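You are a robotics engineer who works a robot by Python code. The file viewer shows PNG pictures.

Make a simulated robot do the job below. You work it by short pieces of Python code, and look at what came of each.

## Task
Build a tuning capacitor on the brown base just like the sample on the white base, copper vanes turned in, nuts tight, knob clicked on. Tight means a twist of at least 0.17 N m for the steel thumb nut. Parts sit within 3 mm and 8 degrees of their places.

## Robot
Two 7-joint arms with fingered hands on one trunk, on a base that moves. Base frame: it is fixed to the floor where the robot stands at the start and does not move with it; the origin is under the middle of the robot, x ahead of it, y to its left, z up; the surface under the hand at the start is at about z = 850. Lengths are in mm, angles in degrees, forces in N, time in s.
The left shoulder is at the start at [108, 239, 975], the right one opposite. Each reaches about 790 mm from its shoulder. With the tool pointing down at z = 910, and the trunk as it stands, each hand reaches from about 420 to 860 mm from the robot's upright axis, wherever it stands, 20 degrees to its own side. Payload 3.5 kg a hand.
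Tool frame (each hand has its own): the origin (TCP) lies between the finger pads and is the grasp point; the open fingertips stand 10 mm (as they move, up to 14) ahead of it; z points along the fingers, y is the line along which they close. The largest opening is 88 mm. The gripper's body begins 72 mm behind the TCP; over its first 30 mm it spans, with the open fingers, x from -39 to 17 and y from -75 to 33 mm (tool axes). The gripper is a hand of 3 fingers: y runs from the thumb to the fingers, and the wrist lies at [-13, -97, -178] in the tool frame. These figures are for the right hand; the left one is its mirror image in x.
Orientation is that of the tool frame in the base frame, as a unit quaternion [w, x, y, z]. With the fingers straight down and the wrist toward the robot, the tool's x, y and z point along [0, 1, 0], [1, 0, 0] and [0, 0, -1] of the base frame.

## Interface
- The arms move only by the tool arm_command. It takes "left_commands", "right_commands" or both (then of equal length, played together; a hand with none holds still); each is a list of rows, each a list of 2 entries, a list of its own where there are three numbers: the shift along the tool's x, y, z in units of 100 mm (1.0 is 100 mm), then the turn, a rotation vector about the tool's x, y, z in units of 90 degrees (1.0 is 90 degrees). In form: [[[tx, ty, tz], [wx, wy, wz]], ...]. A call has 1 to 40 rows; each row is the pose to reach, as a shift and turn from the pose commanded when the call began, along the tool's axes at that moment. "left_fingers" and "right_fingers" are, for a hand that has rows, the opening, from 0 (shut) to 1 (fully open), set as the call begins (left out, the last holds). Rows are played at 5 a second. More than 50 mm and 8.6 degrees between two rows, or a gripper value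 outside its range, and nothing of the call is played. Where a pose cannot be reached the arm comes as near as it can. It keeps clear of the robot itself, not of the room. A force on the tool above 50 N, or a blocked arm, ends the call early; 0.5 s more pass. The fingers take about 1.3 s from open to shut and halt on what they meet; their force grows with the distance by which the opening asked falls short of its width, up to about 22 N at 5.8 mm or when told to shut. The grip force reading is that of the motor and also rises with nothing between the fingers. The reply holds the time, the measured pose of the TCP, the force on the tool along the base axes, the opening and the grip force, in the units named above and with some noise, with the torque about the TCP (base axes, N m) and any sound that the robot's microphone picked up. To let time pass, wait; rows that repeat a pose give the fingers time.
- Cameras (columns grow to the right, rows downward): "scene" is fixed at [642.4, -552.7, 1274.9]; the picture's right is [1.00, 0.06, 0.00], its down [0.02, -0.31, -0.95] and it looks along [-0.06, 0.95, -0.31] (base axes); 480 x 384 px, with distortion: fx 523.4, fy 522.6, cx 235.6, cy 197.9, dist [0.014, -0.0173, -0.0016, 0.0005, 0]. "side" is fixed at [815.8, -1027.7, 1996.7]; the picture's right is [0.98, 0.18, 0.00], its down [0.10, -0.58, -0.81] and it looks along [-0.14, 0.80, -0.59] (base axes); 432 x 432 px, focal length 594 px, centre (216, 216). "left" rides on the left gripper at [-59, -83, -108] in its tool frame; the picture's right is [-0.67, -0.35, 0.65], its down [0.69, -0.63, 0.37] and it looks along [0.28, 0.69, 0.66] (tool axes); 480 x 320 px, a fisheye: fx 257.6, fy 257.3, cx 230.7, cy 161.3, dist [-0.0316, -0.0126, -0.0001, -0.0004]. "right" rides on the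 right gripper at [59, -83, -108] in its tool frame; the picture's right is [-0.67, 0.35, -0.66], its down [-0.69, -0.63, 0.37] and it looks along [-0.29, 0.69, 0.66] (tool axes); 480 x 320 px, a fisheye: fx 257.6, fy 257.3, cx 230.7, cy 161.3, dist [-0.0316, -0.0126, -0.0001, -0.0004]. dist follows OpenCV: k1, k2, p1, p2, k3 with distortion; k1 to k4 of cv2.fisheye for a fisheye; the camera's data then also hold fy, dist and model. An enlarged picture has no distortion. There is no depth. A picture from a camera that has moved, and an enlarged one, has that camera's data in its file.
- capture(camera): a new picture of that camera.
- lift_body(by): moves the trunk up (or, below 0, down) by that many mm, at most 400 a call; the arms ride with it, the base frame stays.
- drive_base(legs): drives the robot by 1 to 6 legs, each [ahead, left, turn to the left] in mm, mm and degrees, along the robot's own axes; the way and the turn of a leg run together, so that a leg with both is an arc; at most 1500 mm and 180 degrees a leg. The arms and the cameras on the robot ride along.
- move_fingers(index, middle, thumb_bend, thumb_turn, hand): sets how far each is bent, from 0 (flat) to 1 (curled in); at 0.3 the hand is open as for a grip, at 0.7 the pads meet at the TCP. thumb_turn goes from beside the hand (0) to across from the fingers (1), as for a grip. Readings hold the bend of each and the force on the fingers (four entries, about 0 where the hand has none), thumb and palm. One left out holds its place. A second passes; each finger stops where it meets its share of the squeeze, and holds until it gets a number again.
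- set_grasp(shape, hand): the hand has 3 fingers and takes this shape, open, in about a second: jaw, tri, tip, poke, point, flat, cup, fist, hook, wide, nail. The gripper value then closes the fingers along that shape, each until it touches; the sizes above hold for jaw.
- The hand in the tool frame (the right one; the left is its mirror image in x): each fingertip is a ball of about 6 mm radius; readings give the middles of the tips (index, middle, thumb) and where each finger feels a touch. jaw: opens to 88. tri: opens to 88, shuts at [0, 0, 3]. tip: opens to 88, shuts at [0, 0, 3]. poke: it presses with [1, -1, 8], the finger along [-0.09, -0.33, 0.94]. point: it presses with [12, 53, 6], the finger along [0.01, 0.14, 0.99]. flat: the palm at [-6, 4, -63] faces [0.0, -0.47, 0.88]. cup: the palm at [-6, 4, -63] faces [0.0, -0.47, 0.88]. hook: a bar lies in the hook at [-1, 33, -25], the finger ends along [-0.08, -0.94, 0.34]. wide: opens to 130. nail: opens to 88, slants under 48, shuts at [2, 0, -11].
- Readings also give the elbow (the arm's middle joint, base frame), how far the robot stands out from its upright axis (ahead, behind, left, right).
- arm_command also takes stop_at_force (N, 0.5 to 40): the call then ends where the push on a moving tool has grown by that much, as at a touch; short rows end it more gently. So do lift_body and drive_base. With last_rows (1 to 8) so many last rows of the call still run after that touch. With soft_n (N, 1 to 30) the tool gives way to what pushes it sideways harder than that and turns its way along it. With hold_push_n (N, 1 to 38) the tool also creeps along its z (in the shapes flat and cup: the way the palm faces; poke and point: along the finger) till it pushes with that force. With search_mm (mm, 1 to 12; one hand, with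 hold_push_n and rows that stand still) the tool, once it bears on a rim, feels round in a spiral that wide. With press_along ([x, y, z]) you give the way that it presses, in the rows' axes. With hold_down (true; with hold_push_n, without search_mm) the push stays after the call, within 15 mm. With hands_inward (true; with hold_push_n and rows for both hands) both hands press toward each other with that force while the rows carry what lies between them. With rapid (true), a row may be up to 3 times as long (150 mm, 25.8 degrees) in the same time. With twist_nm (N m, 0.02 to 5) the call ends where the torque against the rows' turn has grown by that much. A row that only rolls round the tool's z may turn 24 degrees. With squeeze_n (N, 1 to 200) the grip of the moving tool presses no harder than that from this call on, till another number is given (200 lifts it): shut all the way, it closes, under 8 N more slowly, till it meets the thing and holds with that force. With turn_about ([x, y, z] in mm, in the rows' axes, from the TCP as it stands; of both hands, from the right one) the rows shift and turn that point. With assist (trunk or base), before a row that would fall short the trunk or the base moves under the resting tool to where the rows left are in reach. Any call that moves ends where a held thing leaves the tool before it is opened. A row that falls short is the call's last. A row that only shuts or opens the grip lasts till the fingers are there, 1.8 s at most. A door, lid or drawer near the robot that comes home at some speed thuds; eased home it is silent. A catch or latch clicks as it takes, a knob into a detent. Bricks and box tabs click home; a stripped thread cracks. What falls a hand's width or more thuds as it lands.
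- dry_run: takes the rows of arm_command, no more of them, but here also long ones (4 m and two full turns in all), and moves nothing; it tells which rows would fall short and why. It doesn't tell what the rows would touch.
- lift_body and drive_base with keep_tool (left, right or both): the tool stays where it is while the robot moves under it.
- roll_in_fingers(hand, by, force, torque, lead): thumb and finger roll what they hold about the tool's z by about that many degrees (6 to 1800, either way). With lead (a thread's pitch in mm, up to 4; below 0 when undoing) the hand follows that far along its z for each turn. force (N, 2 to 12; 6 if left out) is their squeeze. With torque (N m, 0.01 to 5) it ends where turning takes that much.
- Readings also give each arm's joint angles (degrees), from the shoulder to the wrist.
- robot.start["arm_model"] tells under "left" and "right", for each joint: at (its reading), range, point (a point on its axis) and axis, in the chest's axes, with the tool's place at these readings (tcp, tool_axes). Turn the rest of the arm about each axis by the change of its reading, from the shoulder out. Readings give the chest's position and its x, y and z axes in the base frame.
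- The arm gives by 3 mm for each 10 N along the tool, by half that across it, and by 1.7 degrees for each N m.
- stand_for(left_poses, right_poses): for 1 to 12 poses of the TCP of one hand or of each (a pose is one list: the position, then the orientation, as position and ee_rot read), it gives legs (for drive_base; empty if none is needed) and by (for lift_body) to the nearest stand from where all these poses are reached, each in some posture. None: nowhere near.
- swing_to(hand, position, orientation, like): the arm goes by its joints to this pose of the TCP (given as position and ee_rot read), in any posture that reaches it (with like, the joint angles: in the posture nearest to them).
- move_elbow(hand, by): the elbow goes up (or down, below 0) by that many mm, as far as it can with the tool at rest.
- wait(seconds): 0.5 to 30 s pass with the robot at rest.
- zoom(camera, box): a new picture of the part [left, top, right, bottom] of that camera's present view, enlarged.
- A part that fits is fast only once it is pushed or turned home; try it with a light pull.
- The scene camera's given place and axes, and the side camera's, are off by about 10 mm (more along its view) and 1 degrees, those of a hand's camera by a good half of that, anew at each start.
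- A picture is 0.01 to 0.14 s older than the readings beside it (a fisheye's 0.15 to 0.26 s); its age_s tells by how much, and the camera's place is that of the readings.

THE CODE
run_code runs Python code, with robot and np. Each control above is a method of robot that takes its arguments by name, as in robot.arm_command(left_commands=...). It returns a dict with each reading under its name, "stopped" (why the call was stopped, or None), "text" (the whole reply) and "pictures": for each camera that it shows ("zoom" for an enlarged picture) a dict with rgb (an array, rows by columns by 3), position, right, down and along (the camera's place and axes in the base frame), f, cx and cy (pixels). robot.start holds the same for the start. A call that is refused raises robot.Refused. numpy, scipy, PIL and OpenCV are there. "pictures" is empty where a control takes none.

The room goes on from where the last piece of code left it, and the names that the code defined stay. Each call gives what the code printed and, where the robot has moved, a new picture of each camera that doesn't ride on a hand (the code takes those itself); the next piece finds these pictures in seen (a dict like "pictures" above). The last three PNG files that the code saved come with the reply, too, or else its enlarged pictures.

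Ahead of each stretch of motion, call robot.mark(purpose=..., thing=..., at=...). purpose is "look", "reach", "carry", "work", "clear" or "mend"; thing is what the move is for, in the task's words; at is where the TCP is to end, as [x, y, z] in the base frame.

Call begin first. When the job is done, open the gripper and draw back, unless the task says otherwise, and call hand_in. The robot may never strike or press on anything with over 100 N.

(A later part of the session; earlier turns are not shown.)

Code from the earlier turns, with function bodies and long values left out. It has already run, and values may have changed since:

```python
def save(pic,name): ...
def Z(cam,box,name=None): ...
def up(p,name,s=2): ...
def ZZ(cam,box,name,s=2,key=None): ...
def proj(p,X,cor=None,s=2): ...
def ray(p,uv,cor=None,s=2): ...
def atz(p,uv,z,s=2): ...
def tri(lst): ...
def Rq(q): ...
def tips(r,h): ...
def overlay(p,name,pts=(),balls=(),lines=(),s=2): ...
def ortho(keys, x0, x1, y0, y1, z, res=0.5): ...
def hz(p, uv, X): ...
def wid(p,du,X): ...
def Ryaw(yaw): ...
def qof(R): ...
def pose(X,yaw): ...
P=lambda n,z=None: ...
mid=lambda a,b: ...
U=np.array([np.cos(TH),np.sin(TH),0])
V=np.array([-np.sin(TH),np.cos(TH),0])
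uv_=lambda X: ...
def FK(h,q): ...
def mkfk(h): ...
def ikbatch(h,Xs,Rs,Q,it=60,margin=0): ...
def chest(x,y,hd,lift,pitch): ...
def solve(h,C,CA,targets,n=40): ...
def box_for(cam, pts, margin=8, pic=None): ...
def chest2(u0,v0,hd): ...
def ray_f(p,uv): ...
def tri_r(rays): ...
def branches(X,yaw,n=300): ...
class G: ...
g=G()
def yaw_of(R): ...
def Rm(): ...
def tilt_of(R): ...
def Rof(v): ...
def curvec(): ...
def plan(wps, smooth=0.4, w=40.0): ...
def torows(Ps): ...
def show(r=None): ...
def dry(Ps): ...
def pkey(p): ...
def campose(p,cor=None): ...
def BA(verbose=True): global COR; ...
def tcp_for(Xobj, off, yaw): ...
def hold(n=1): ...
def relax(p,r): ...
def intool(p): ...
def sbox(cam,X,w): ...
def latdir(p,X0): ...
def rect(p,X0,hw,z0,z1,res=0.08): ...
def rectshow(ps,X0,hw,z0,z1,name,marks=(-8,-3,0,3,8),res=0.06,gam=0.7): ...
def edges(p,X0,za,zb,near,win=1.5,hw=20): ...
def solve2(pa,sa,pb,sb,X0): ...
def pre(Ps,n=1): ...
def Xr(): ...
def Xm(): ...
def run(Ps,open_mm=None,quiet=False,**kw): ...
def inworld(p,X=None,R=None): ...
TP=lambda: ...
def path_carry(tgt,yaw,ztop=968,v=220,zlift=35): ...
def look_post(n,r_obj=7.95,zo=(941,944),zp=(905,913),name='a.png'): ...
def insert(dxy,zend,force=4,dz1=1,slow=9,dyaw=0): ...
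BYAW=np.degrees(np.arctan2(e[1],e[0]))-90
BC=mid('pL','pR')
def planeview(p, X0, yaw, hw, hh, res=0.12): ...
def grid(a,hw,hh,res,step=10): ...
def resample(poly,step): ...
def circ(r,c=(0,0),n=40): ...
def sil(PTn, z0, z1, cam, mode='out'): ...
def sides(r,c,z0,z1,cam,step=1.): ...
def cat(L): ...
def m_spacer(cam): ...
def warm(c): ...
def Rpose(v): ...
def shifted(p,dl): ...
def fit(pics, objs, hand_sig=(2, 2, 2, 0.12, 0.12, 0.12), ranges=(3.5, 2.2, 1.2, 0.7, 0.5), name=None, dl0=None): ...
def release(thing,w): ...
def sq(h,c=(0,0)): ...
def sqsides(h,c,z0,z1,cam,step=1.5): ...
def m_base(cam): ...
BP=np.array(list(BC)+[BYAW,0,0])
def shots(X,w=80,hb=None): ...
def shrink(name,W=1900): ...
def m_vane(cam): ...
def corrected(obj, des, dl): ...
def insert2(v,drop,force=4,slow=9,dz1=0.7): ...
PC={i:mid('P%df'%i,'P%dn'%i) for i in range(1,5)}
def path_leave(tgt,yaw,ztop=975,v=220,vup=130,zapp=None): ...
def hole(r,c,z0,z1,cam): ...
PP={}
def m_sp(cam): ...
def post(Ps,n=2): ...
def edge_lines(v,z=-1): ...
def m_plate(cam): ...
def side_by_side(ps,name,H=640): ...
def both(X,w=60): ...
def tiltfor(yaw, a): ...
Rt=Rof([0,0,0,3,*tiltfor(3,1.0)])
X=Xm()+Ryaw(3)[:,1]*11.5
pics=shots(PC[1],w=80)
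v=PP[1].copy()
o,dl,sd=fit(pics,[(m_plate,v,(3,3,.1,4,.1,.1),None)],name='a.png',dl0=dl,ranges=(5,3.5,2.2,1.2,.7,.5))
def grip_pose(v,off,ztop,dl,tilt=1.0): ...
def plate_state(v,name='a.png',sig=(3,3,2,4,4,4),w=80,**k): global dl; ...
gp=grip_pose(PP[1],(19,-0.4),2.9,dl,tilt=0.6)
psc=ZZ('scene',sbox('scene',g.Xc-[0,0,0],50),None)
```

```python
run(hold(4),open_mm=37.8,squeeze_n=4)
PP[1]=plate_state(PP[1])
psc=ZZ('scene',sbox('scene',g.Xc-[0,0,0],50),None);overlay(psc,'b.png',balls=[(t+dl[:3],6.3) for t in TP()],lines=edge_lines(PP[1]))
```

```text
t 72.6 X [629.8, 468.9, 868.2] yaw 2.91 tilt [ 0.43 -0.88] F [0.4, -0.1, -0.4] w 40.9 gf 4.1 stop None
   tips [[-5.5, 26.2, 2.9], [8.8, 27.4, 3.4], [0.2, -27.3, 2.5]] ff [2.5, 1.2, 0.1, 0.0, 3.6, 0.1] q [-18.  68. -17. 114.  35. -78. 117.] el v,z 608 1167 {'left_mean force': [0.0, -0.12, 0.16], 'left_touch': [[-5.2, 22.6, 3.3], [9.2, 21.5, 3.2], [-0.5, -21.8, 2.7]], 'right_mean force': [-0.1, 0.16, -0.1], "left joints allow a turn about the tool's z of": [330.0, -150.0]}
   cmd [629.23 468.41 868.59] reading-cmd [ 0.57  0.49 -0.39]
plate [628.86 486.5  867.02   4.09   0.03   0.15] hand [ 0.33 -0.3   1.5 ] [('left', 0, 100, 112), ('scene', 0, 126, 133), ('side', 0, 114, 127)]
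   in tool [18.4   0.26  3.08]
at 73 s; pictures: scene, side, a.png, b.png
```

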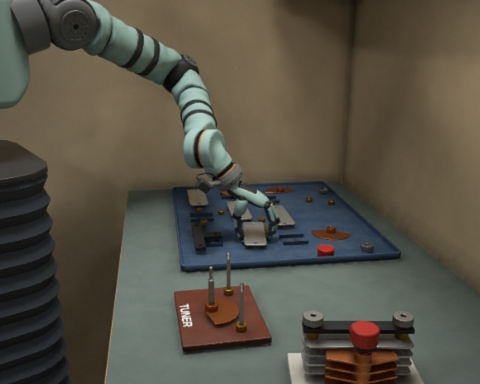

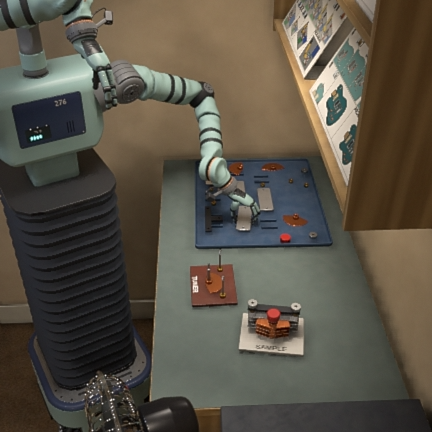

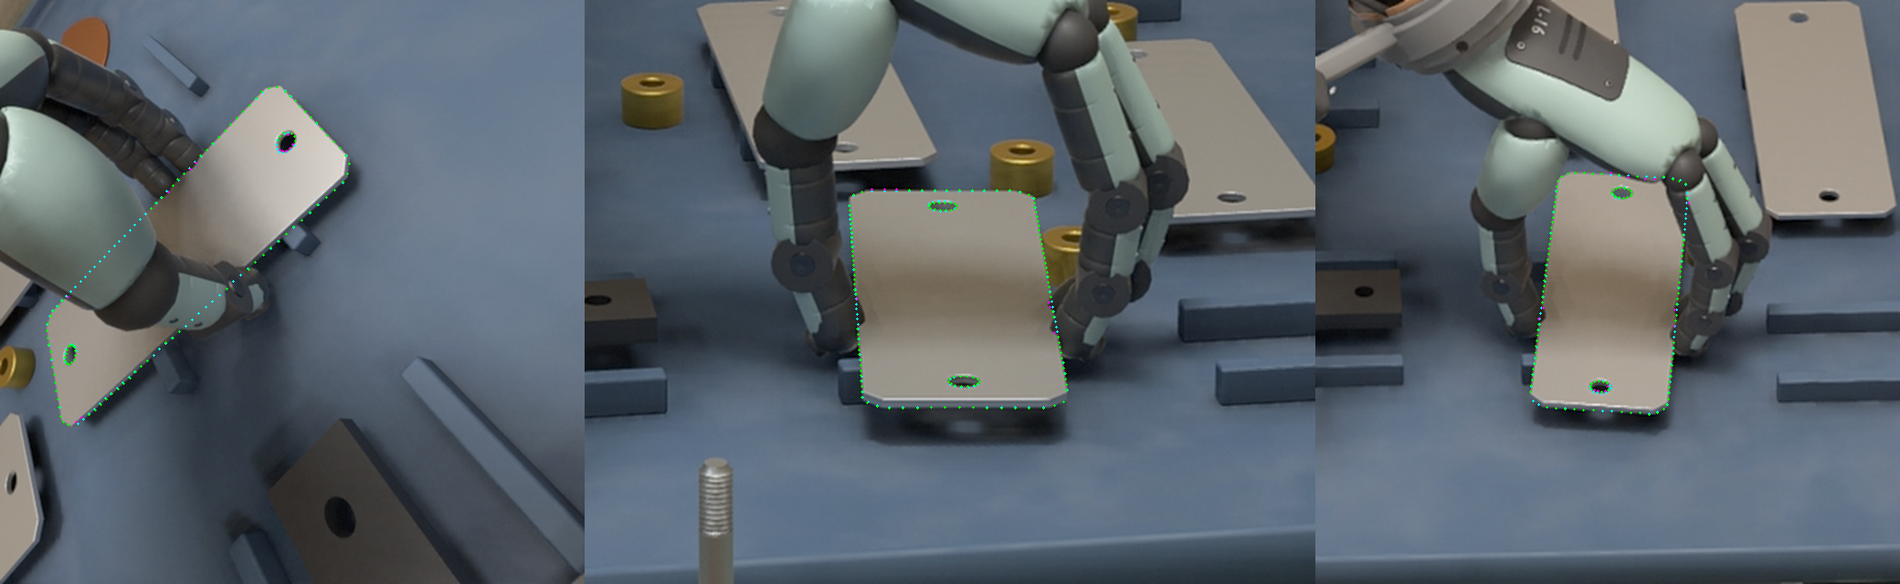

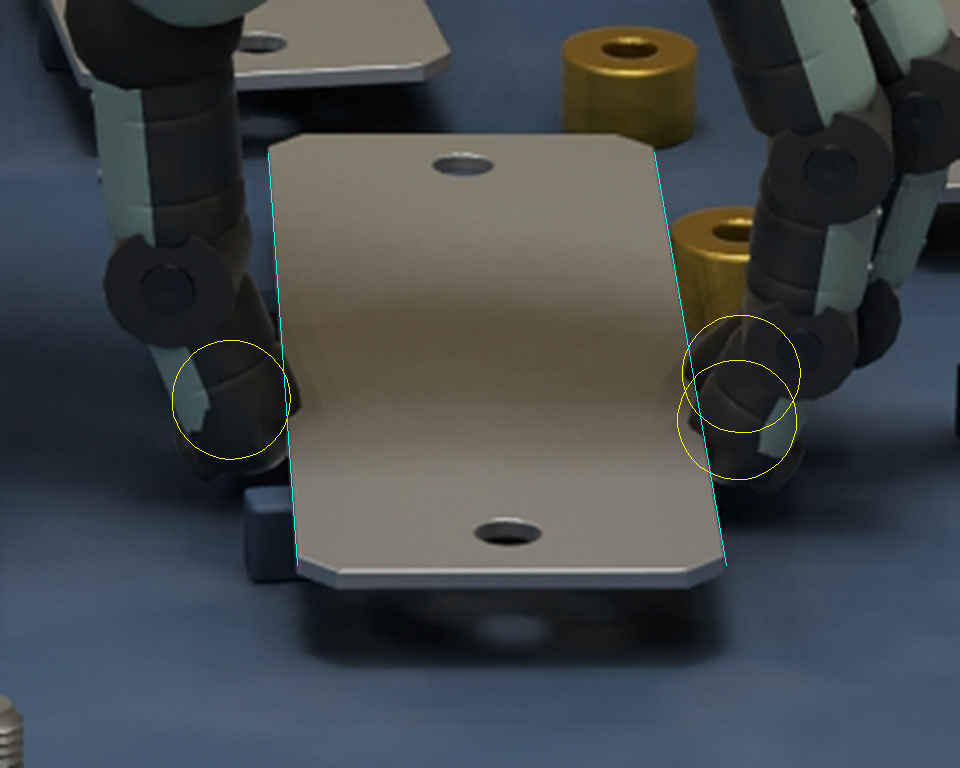

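```python
X=Xm()+[0,0,12]
robot.mark(purpose='carry',thing='first grey plate',at=list(X))
run(post(plan([(*X,None,30)])))
v=PP[1].copy();v[2]+=11
vv=plate_state(v,sig=(2,2,3,3,6,6),ranges=(5,3.5,2.2,1.2,.7,.5))
```

```text
t 73.9 X [630.8, 469.4, 879.1] yaw 2.91 tilt [ 0.43 -0.88] F [-0.2, -0.6, -0.8] w 40.5 gf 3.8 stop None
   tips [[-5.5, 26.2, 2.9], [8.8, 27.4, 3.4], [0.2, -27.3, 2.5]] ff [2.3, 1.0, 0.1, 0.1, 3.2, 0.0] q [-19.  69. -16. 116.  36. -79. 118.] el v,z 610 1176 {'left_mean force': [-0.05, 0.15, -0.26], 'left_touch': [[-4.2, 21.7, 2.7], [9.2, 22.2, 2.9], [-0.1, -22.6, 2.9]], 'right_mean force': [0.35, -0.05, 0.34], "left joints allow a turn about the tool's z of": [330.0, -150.0]}
   cmd [629.23 468.41 880.59] reading-cmd [ 1.57  0.99 -1.49]
plate [629.04 487.69 877.08   4.17  -4.37   0.25] hand [ 3.91  1.27 -2.73] [('left', 0, 56, 77), ('scene', 0, 107, 115), ('side', 0, 103, 113)]
   in tool [18.21 -3.12  0.75]
at 74 s; pictures: scene, side, a.png
```

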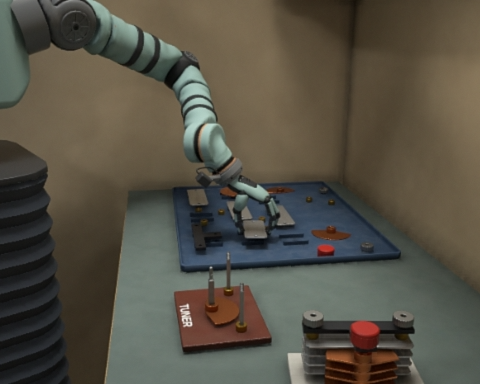

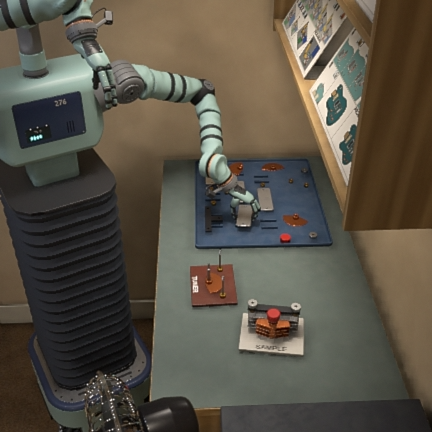

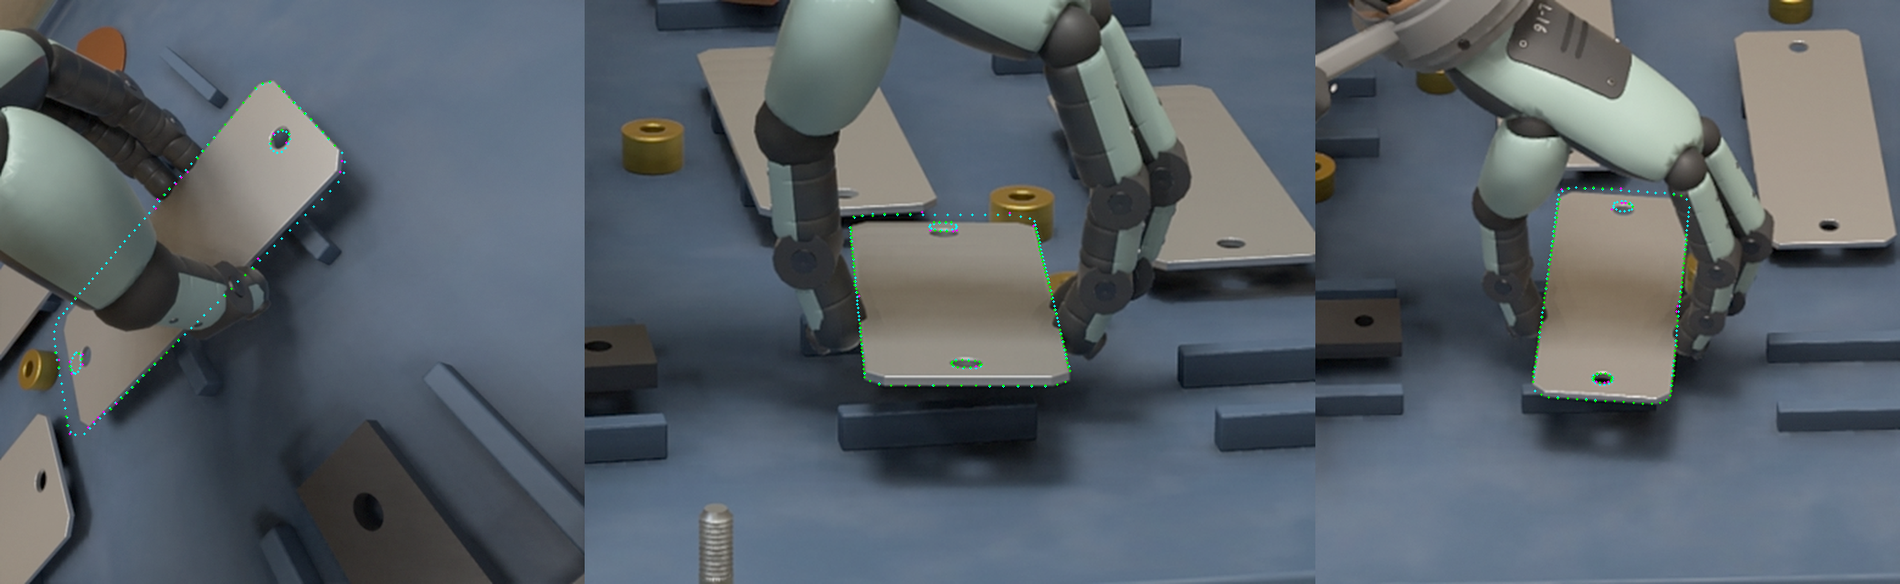

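```python
dl=np.array([1.,0,0.5,0,0,0]);v=vv.copy();v[4]=-5.5
vv=plate_state(v,sig=(2,2,3,3,6,6),hand_sig=(1,1,1,.1,.1,.1),name='b.png')
g.r=robot.wait(seconds=1.0);show()
vv=plate_state(vv,sig=(2,2,3,3,6,6),hand_sig=(1,1,1,.1,.1,.1))
```

```text
plate [629.12 487.51 876.25   4.14  -5.23   0.06] hand [0.56 0.66 0.75] [('left', 0, 103, 115), ('scene', 0, 123, 130), ('side', 0, 118, 126)]
   in tool [18.45  0.28  5.1 ]
t 74.9 X [630.8, 469.3, 879.1] yaw 2.91 tilt [ 0.43 -0.88] F [0.2, 0.6, -0.7] w 40.2 gf 4.0 stop None
   tips [[-5.5, 26.2, 2.9], [8.8, 27.4, 3.4], [0.8, -27.1, 2.6]] ff [2.2, 1.2, 0.0, 0.0, 3.3, 0.0] q [-19.  69. -16. 116.  36. -79. 118.] el v,z 610 1176 {'left_mean force': [-0.37, -0.2, -0.51], 'left_touch': [[-4.8, 22.2, 2.6], [8.8, 21.7, 2.6], [0.4, -21.5, 3.2]], 'right_mean force': [-0.23, -0.22, -0.12]}
plate [629.24 487.9  875.89   2.88  -5.34  -0.48] hand [0.52 0.47 0.8 ] [('left', 0, 98, 111), ('scene', 0, 127, 133), ('side', 0, 117, 128)]
   in tool [19.02  0.46  5.51]
at 75 s; pictures: scene, side, b.png, a.png
```

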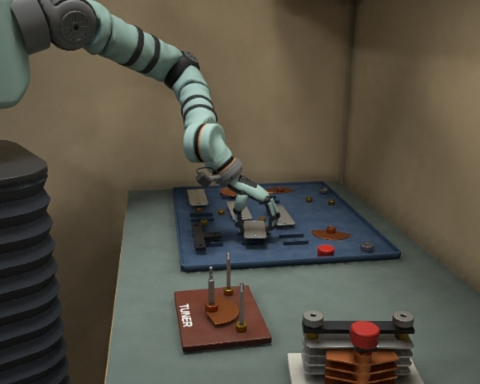

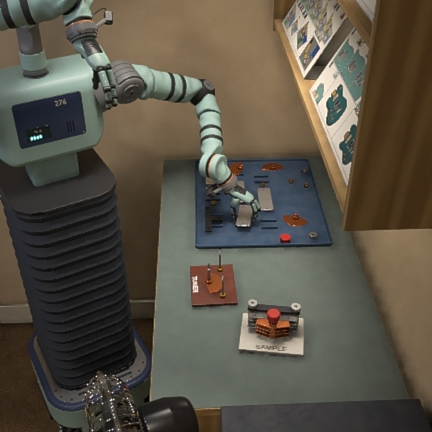

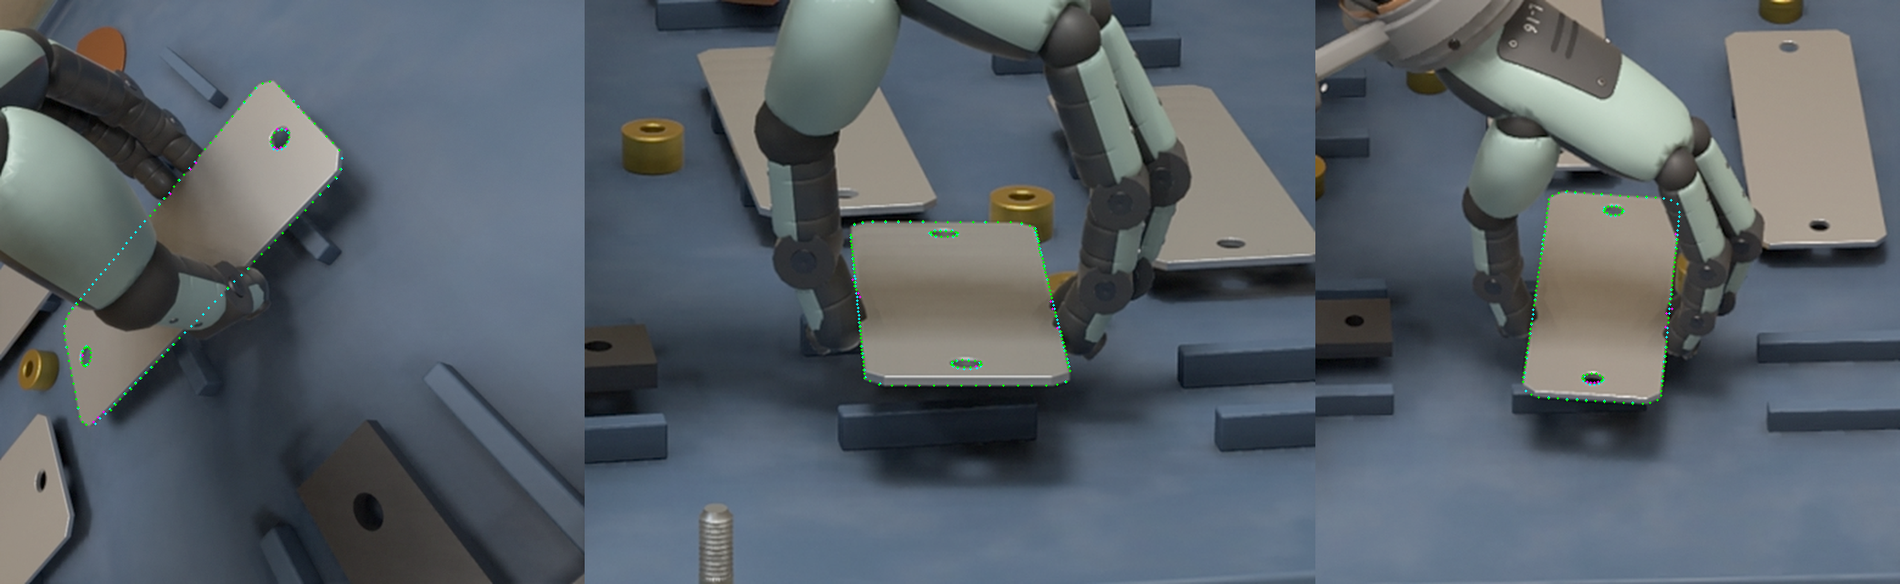

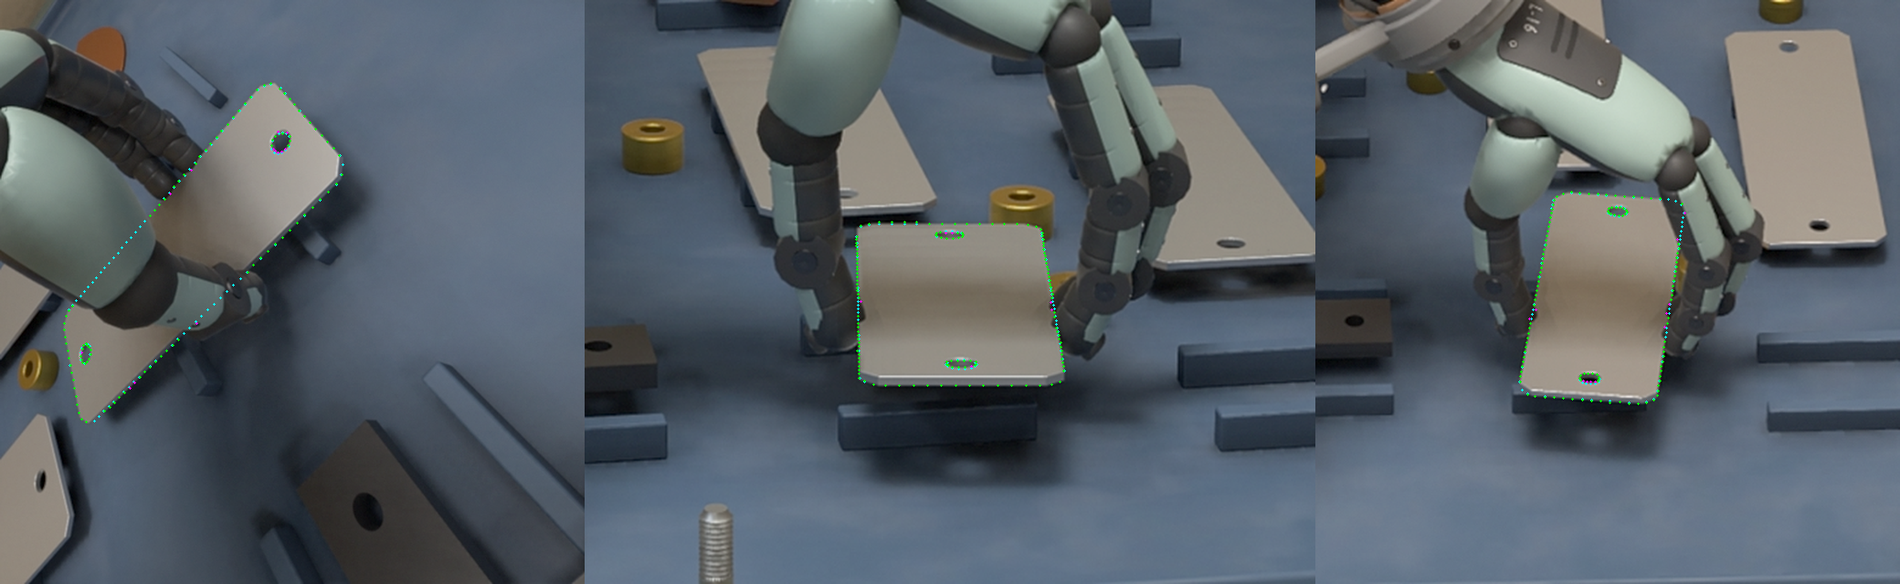

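```python
g.r=robot.wait(seconds=1.5);show()
vv=plate_state(vv,sig=(2,2,3,3,6,6),hand_sig=(1,1,1,.1,.1,.1))
```

```text
t 76.4 X [630.8, 469.3, 879.1] yaw 2.91 tilt [ 0.43 -0.88] F [0.3, -0.9, -0.3] w 40.5 gf 3.7 stop None
   tips [[-5.5, 26.2, 2.9], [8.8, 27.4, 3.4], [-0.4, -26.8, 1.9]] ff [2.7, 1.3, 0.0, 0.1, 3.7, 0.0] q [-19.  69. -16. 116.  36. -79. 118.] el v,z 610 1176 {'left_mean force': [0.03, -0.03, -0.34], 'left_touch': [[-4.7, 21.7, 3.4], [9.2, 22.4, 4.1], [0.2, -22.3, 2.7]], 'right_mean force': [0.11, -0.08, -0.02]}
plate [629.23 487.75 875.98   3.38  -5.71  -0.06] hand [0.52 0.56 0.78] [('left', 0, 100, 115), ('scene', 0, 123, 132), ('side', 0, 117, 125)]
   in tool [18.78  0.45  5.4 ]
at 76 s; pictures: scene, side, a.png
```

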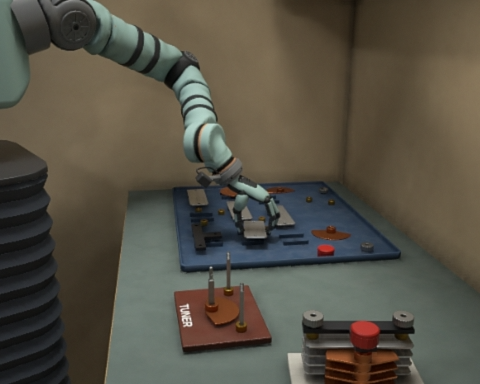

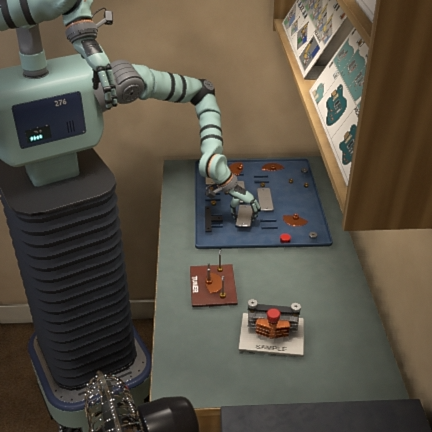

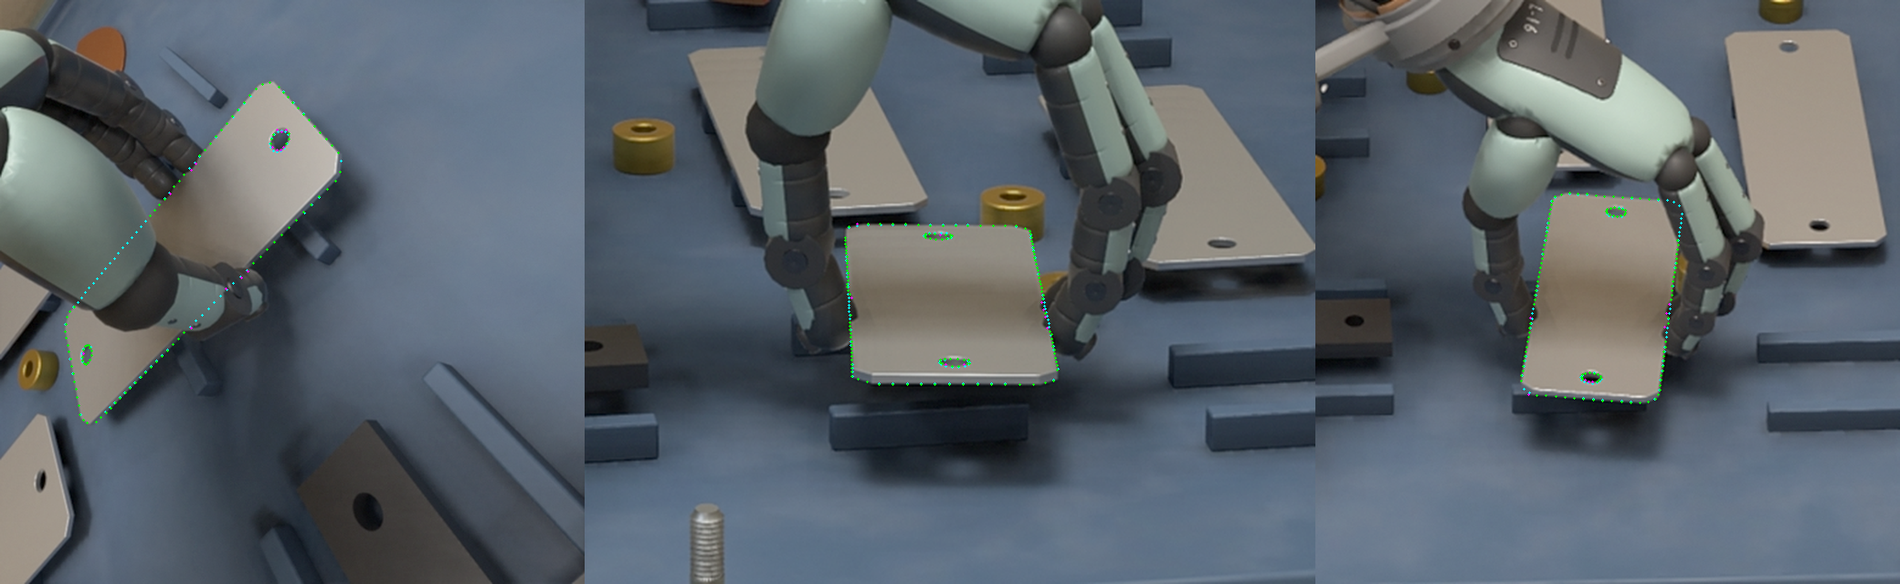

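```python
def carry_to(v,zclear=18,speed=170,zlift=20):
    X=Xm();d=v[:2]-X[:2];L=np.linalg.norm(d);c=curvec();f=min(0.5,max(0.1,(L-175)/L));a=c+(v-c)*f;zt=v[2]+zclear
    return post(plan([(X[0],X[1],X[2]+zlift,None,80),(a[0],a[1],zt,a[3],speed,v[4:6]),(v[0],v[1],zt,v[3],speed),(*v[:4],45)]))
des=np.array([BC[0],BC[1],941.8,BYAW,0,0])
v=corrected(vv,des,dl);v[:3]+=dl[:3]-[-0.8,1.2,0];print(v)
Ps=carry_to(v);print(Ps[:,:3],dry(Ps))
robot.mark(purpose='carry',thing='first grey plate',at=[v[0],v[1],882])
run(Ps)
g.zlo=885
def over_base(model,des,test=None,w=90,dl0=(-0.8,1.2,0),**k):
    global dl,pics
    pics=shots(des[:3]-[10,0,12],w=w)
    o,dl,sd=fit(pics,[(model,des,(3,3,2,3,4,4),test),(m_base,BP,(.1,.1,.1,.1,.01,.01),None)],name='a.png',dl0=dl0,**k);shrink('a.png')
    print('thing',o[0],'sd',sd[6:12],'\nbase',o[1]-BP,'hand',dl[:3],g.fitinfo);return o[0]
vv=over_base(m_plate,des)
```

```text
[612.13 155.66 945.3   13.71   5.74   0.53]
[[629.23 468.41 884.74]
 [628.99 463.91 896.14]
 [627.96 445.17 910.78]
 [626.33 415.3  924.73]
 [624.66 384.71 938.62]
 [622.98 354.07 952.27]
 [621.25 322.38 961.05]
 [619.44 289.28 963.3 ]
 [617.6  255.7  963.3 ]
 [615.77 222.11 963.3 ]
 [613.93 188.56 963.29]
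 [612.59 164.11 960.87]
 [612.13 155.66 954.2 ]
 [612.13 155.66 947.63]
 [612.13 155.66 945.3 ]
 [612.13 155.66 945.3 ]
 [612.13 155.66 945.3 ]] every row is in reach
left fingertips at the last pose, as now bent (base frame): [[638.0, 158.0, 941.0], [636.0, 171.0, 943.0], [586.0, 150.0, 942.0]]
t 79.0 X [618.8, 248.4, 962.5] yaw 10.45 tilt [5.88 0.62] F [0.2, 0.4, 0.0] w 38.7 gf 0.0 stop stopped in row 11 (left hand): the held thing left the tool; the commanded pose is now the measured one
   tips [[-5.0, 24.4, 2.8], [9.2, 24.9, 3.2], [-0.8, -25.8, 1.9]] ff [0.1, 0.1, 0.0, 0.1, 0.0, 0.1] q [  26.   41.  -26.  104.   67. -144.  142.] el v,z 388 1090 {"left joints allow a turn about the tool's z of": [330.0, -10.0], 'stopped in row 11 (left hand)': 'the held thing left the tool; the commanded pose is now the measured one'}
   cmd [618.8 248.4 962.5] reading-cmd [ 6.67 92.74 17.2 ]
thing [608.11 178.9  939.32  14.79   1.26   0.44] sd [0.13 0.31 0.23 0.18 0.15 0.53] 
base [ 0.01  0.   -0.02  0.05  0.    0.  ] hand [-0.24  0.5   0.63] [('left', 0, 11, 16), ('left', 1, 51, 54), ('scene', 0, 15, 22), ('scene', 1, 142, 150), ('side', 0, 21, 32), ('side', 1, 161, 172)]
at 79 s; pictures: scene, side, a.png
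```

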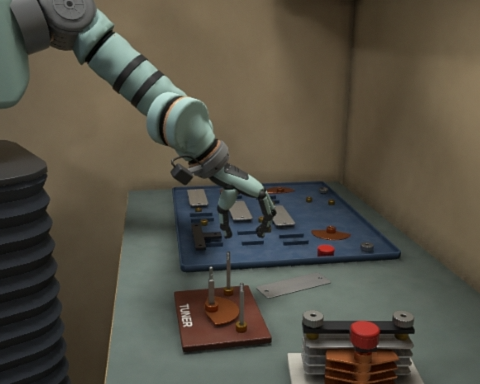

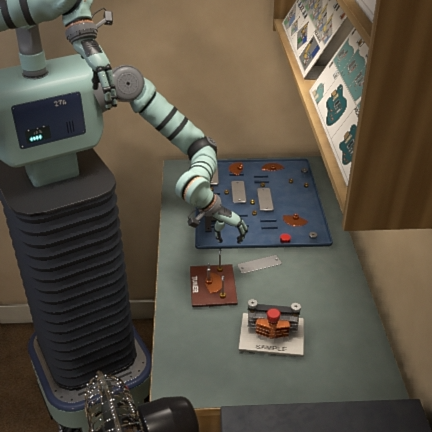

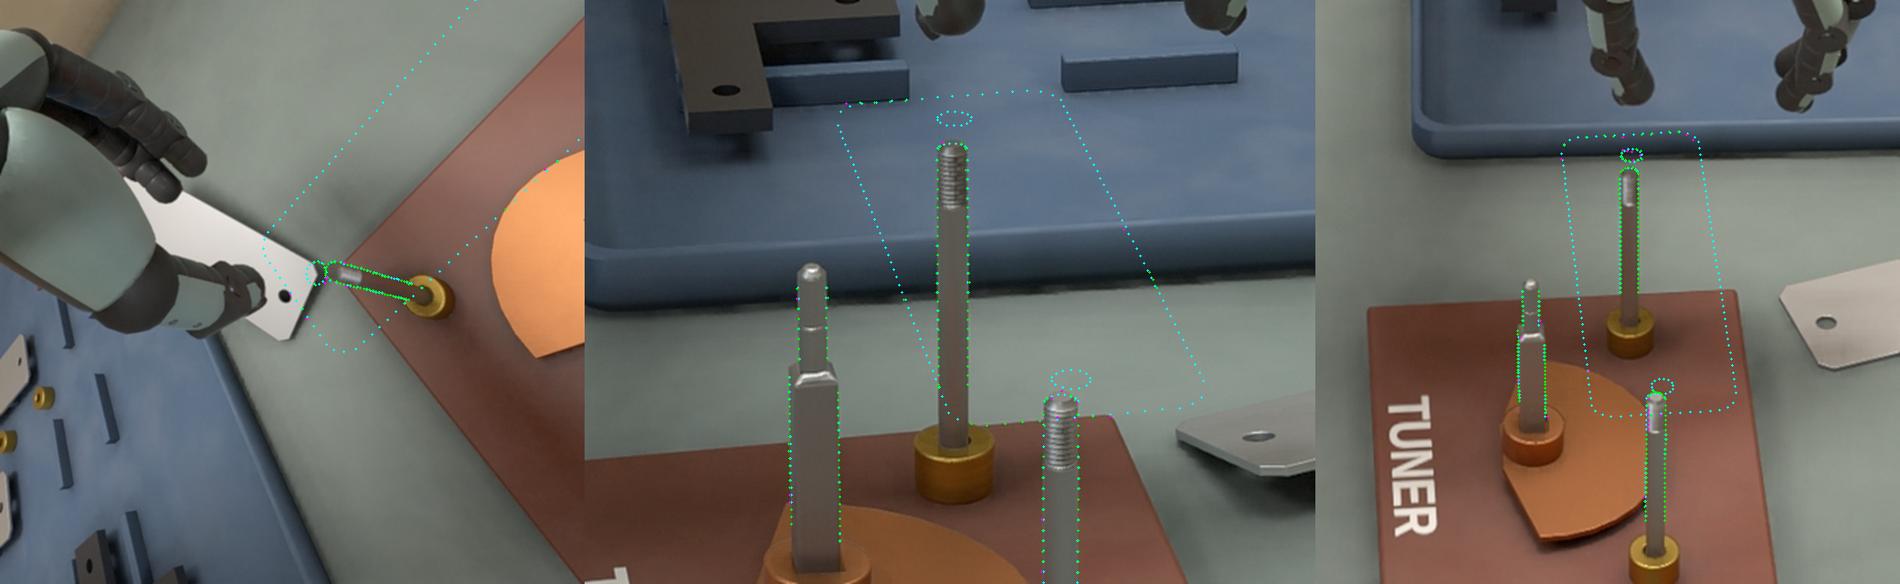

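```python
print(g.log[-1][:300]);print([l for l in g.log[-1].split('\n') if 'sound' in l or 'heard' in l])
g.r=robot.wait(seconds=0.5);show();print([l for l in g.r['text'].split('\n') if 'sound' in l or 'heard' in l])
ps_=both([710,265,855],100);side_by_side(ps_,'a.png');print([(p['f'],p['rgb'].shape) for p in ps_])
up(ps_[0],'b.png');up(ps_[1],'c.png')
```

```text
time_s: 79.0
left_position: [618.8, 248.4, 962.5]
left_ee_rot: [-0.037, 0.639, 0.768, 0.036]
left_force: [0.2, 0.4, 0.0]
left_ft_torque: [-0.01, 0.0, 0.01]
left_width: 38.7
left_finger_force: 0.0
left_shape: jaw
left_bend: [0.53, 0.53, 0.5, 1.0]
left_finger forces: [0.1, 0.1, 0.0, 0.1, 0.0, 0.1]
lef
[]
t 80.0 X [619.3, 247.1, 962.2] yaw 10.54 tilt [5.81 0.54] F [-0.2, 0.2, 0.6] w 37.8 gf 0.1 stop None
   tips [[-5.0, 24.4, 2.8], [9.2, 24.9, 3.2], [0.1, -26.3, 2.6]] ff [0.0, 0.1, 0.1, 0.0, 0.0, 0.0] q [  26.   41.  -26.  104.   67. -144.  142.] el v,z 388 1090 {'left_mean force': [0.21, -0.05, 0.14], 'right_mean force': [0.23, -0.18, -0.16]}
[]
[(2507.4, (384, 480, 3)), (3204.7, (432, 432, 3))]
at 80 s; pictures: scene, side, a.png, b.png, c.png
```

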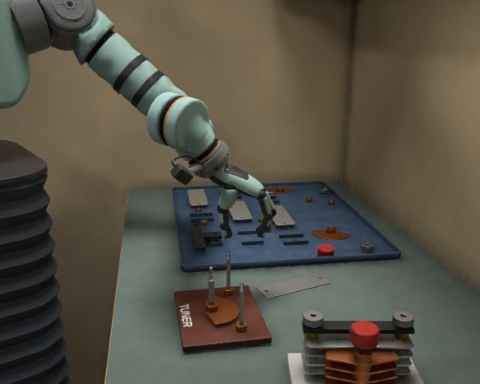

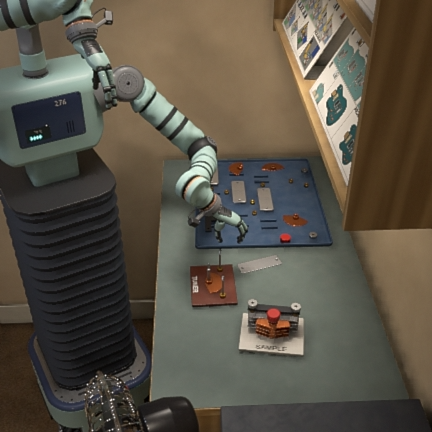

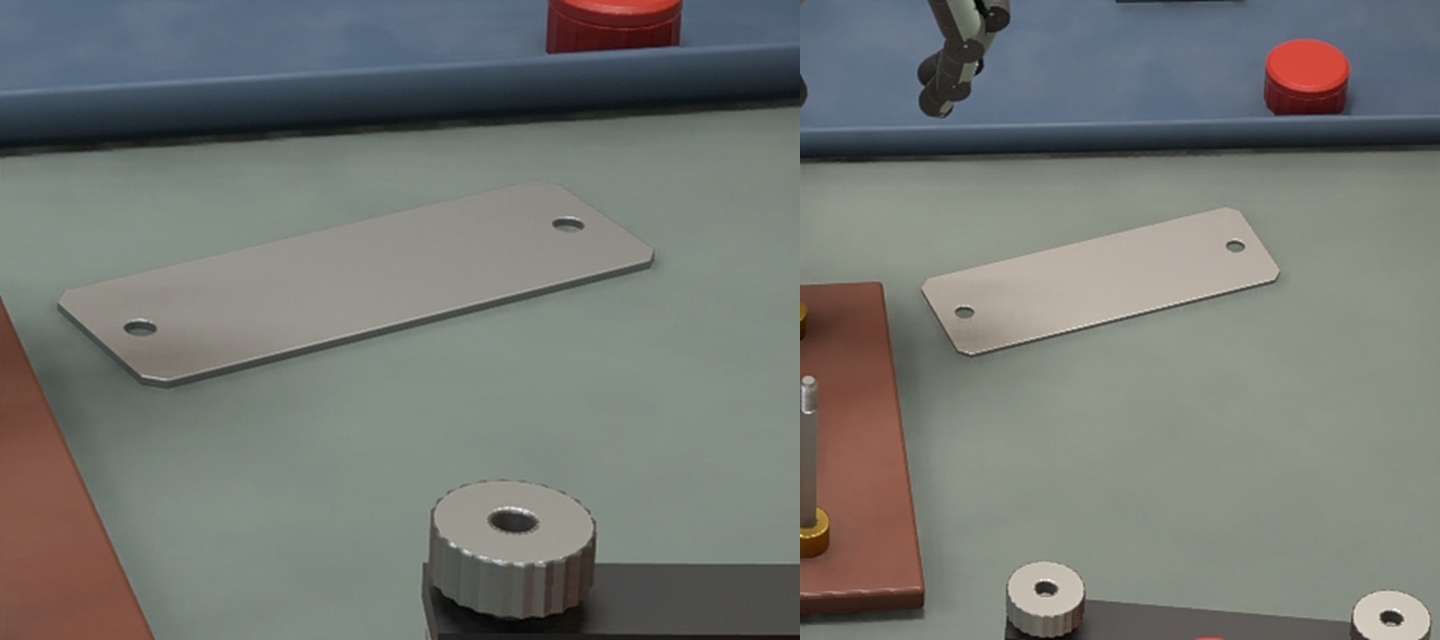

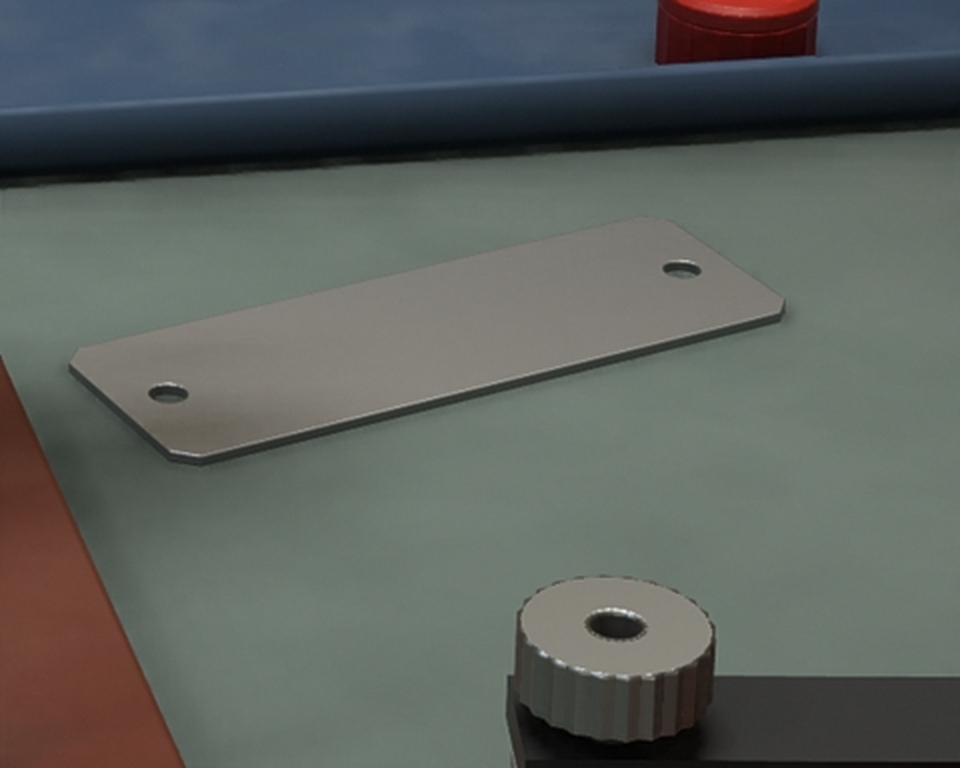

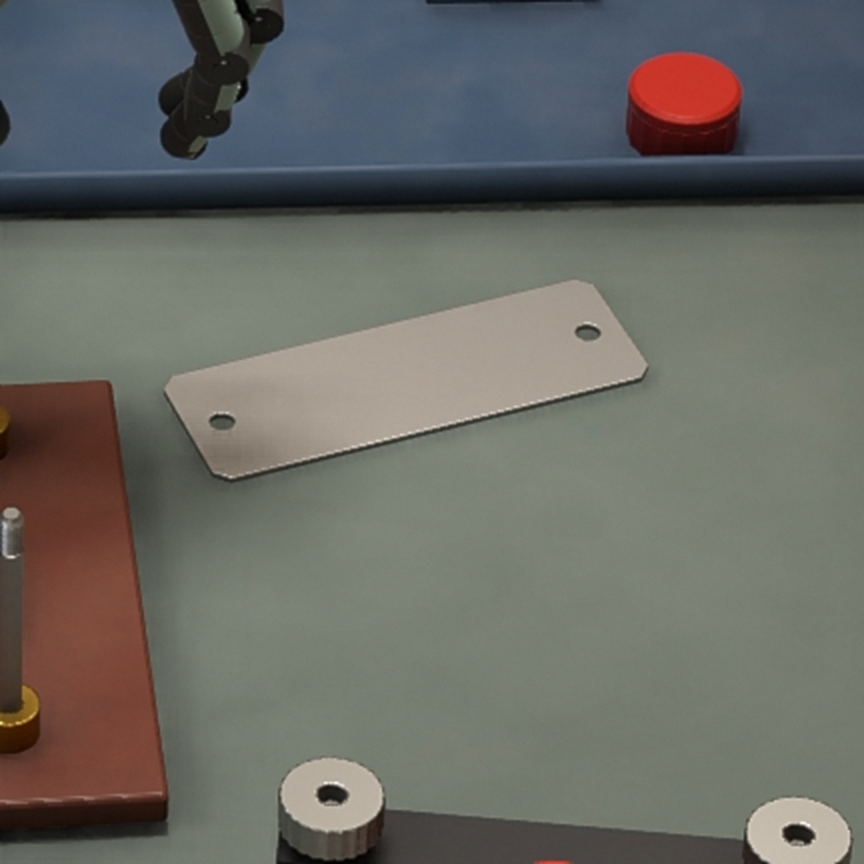

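```python
a=tri([(ps_[0],(168,392)),(ps_[1],(222,421))]);b=tri([(ps_[0],(682,269)),(ps_[1],(588,331))]);print(a,b)
v=np.array(list((a+b)/2)+[np.degrees(np.arctan2(*(b-a)[[1,0]]))-90,0,0])
o,_,sd=fit(ps_,[(m_plate,v,(1,1,1,2,.1,.1),None)],ranges=(1.2,.7,.5));print(o);PP[1]=o[0]
g.Xc=np.array([619.0,247.6,962.3]);g.Rc=Rm()
yw=PP[1][3]
tgt=tcp_for(list(PP[1][:2])+[885],(15,0,0),yw)
robot.mark(purpose='mend',thing='first grey plate',at=list(tgt[:2])+[860])
g.r=robot.set_grasp(shape='nail',hand='left');show()
Ps=post(plan([(tgt[0]-10,tgt[1],950,yw+25,120,(0,0)),(*tgt,yw,90)]));print(dry(Ps))
run(Ps,open_mm=48,squeeze_n=200);print(g.r['text'])
pics=shots(g.Xc-[0,0,0],w=80);side_by_side(pics,'a.png')
ZZ('left',[190,130,330,270],'b.png');
```

```text
[655.11 260.16 853.12] [748.68 314.73 852.44]
[array([701.88, 287.15, 852.58, -60.13,  -0.05,   0.05])]
t 80.9 X [619.3, 247.2, 962.3] yaw 10.54 tilt [5.81 0.54] F [-0.6, 0.1, -0.9] w 83.3 gf 0.0 stop None
   tips [[0.1, 49.0, 2.4], [7.8, -3.4, -36.9], [-0.4, -48.1, 2.2]] ff [0.1, 0.0, 0.0, 0.1, 0.1, 0.0] q [  26.   41.  -26.  104.   67. -144.  142.] el v,z 388 1090 {}
every row is in reach
left fingertips at the last pose, as now bent (base frame): [[713.0, 237.0, 883.0], [694.0, 286.0, 923.0], [665.0, 321.0, 884.0]]
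t 83.8 X [689.7, 280.1, 884.2] yaw -59.98 tilt [-0.14  0.08] F [-1.0, 0.7, 0.3] w 46.8 gf 0.1 stop None
   tips [[-0.2, 29.4, -10.3], [7.5, -2.7, -40.2], [-1.1, -29.9, -11.0]] ff [0.0, 0.0, 0.1, 0.0, 0.0, 0.0] q [ 19.  65. -36.  86.  71. -40.  21.] el v,z 480 1164 {'left_mean force': [0.47, 0.04, -0.21], 'right_mean force': [-0.25, -0.38, -0.43], "left joints allow a turn about the tool's z of": [90.0, -150.0]}
   cmd [688.87 279.68 885.  ] reading-cmd [ 0.83  0.42 -0.8 ]
time_s: 83.8
left_position: [689.7, 280.1, 884.2]
left_ee_rot: [0.001, 0.966, 0.259, -0.001]
left_force: [-1.0, 0.7, 0.3]
left_mean force: [0.47, 0.04, -0.21]
left_ft_torque: [0.02, -0.02, 0.0]
left_width: 46.8
left_finger_force: 0.1
left_shape: nail
left_bend: [0.55, 0.93, 0.38, 1.0]
left_finger forces: [0.0, 0.0, 0.1, 0.0, 0.0, 0.0]
left_fingertips: [[-0.2, 29.4, -10.3], [7.5, -2.7, -40.2], [-1.1, -29.9, -11.0]]
left_joint angles: [18.7, 65.3, -36.2, 86.0, 70.7, -40.4, 21.4]
left_elbow: [519.3, 605.9, 1164.1]
right_position: [370.3, 70.9, 1462.2]
right_ee_rot: [0.0, 0.941, 0.339, 0.0]
right_force: [0.2, 0.4, -0.6]
right_mean force: [-0.25, -0.38, -0.43]
right_ft_torque: [-0.01, -0.01, 0.01]
right_width: 87.5
right_finger_force: 0.0
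right_shape: jaw
right_bend: [0.3, 0.3, 0.3, 0.97]
right_finger forces: [0.0, 0.0, 0.0, 0.1, 0.0, 0.0]
right_fingertips: [[5.3, 49.9, 2.3], [-9.3, 49.2, 2.7], [0.0, -49.7, 0.8]]
right_joint angles: [145.2, 34.8, -94.1, 72.5, -99.7, 101.2, -145.5]
right_elbow: [25.0, 74.5, 1570.2]
left joints allow a turn about the tool's z of: [90.0, -150.0]
trunk travel left (down, up): [-364.0, 91.0]
robot x, y, heading: [62.7, 371.4, -50.2]
stands out: [529.0, 259.0, 572.0, 295.0]
chest position: [49.9, 389.6, 1289.2]
chest axes: [[0.638, -0.7697, -0.0246], [0.7699, 0.6382, -0.0018], [0.0171, -0.0178, 0.9997]]
at 84 s; pictures: scene, side, a.png, b.png
```

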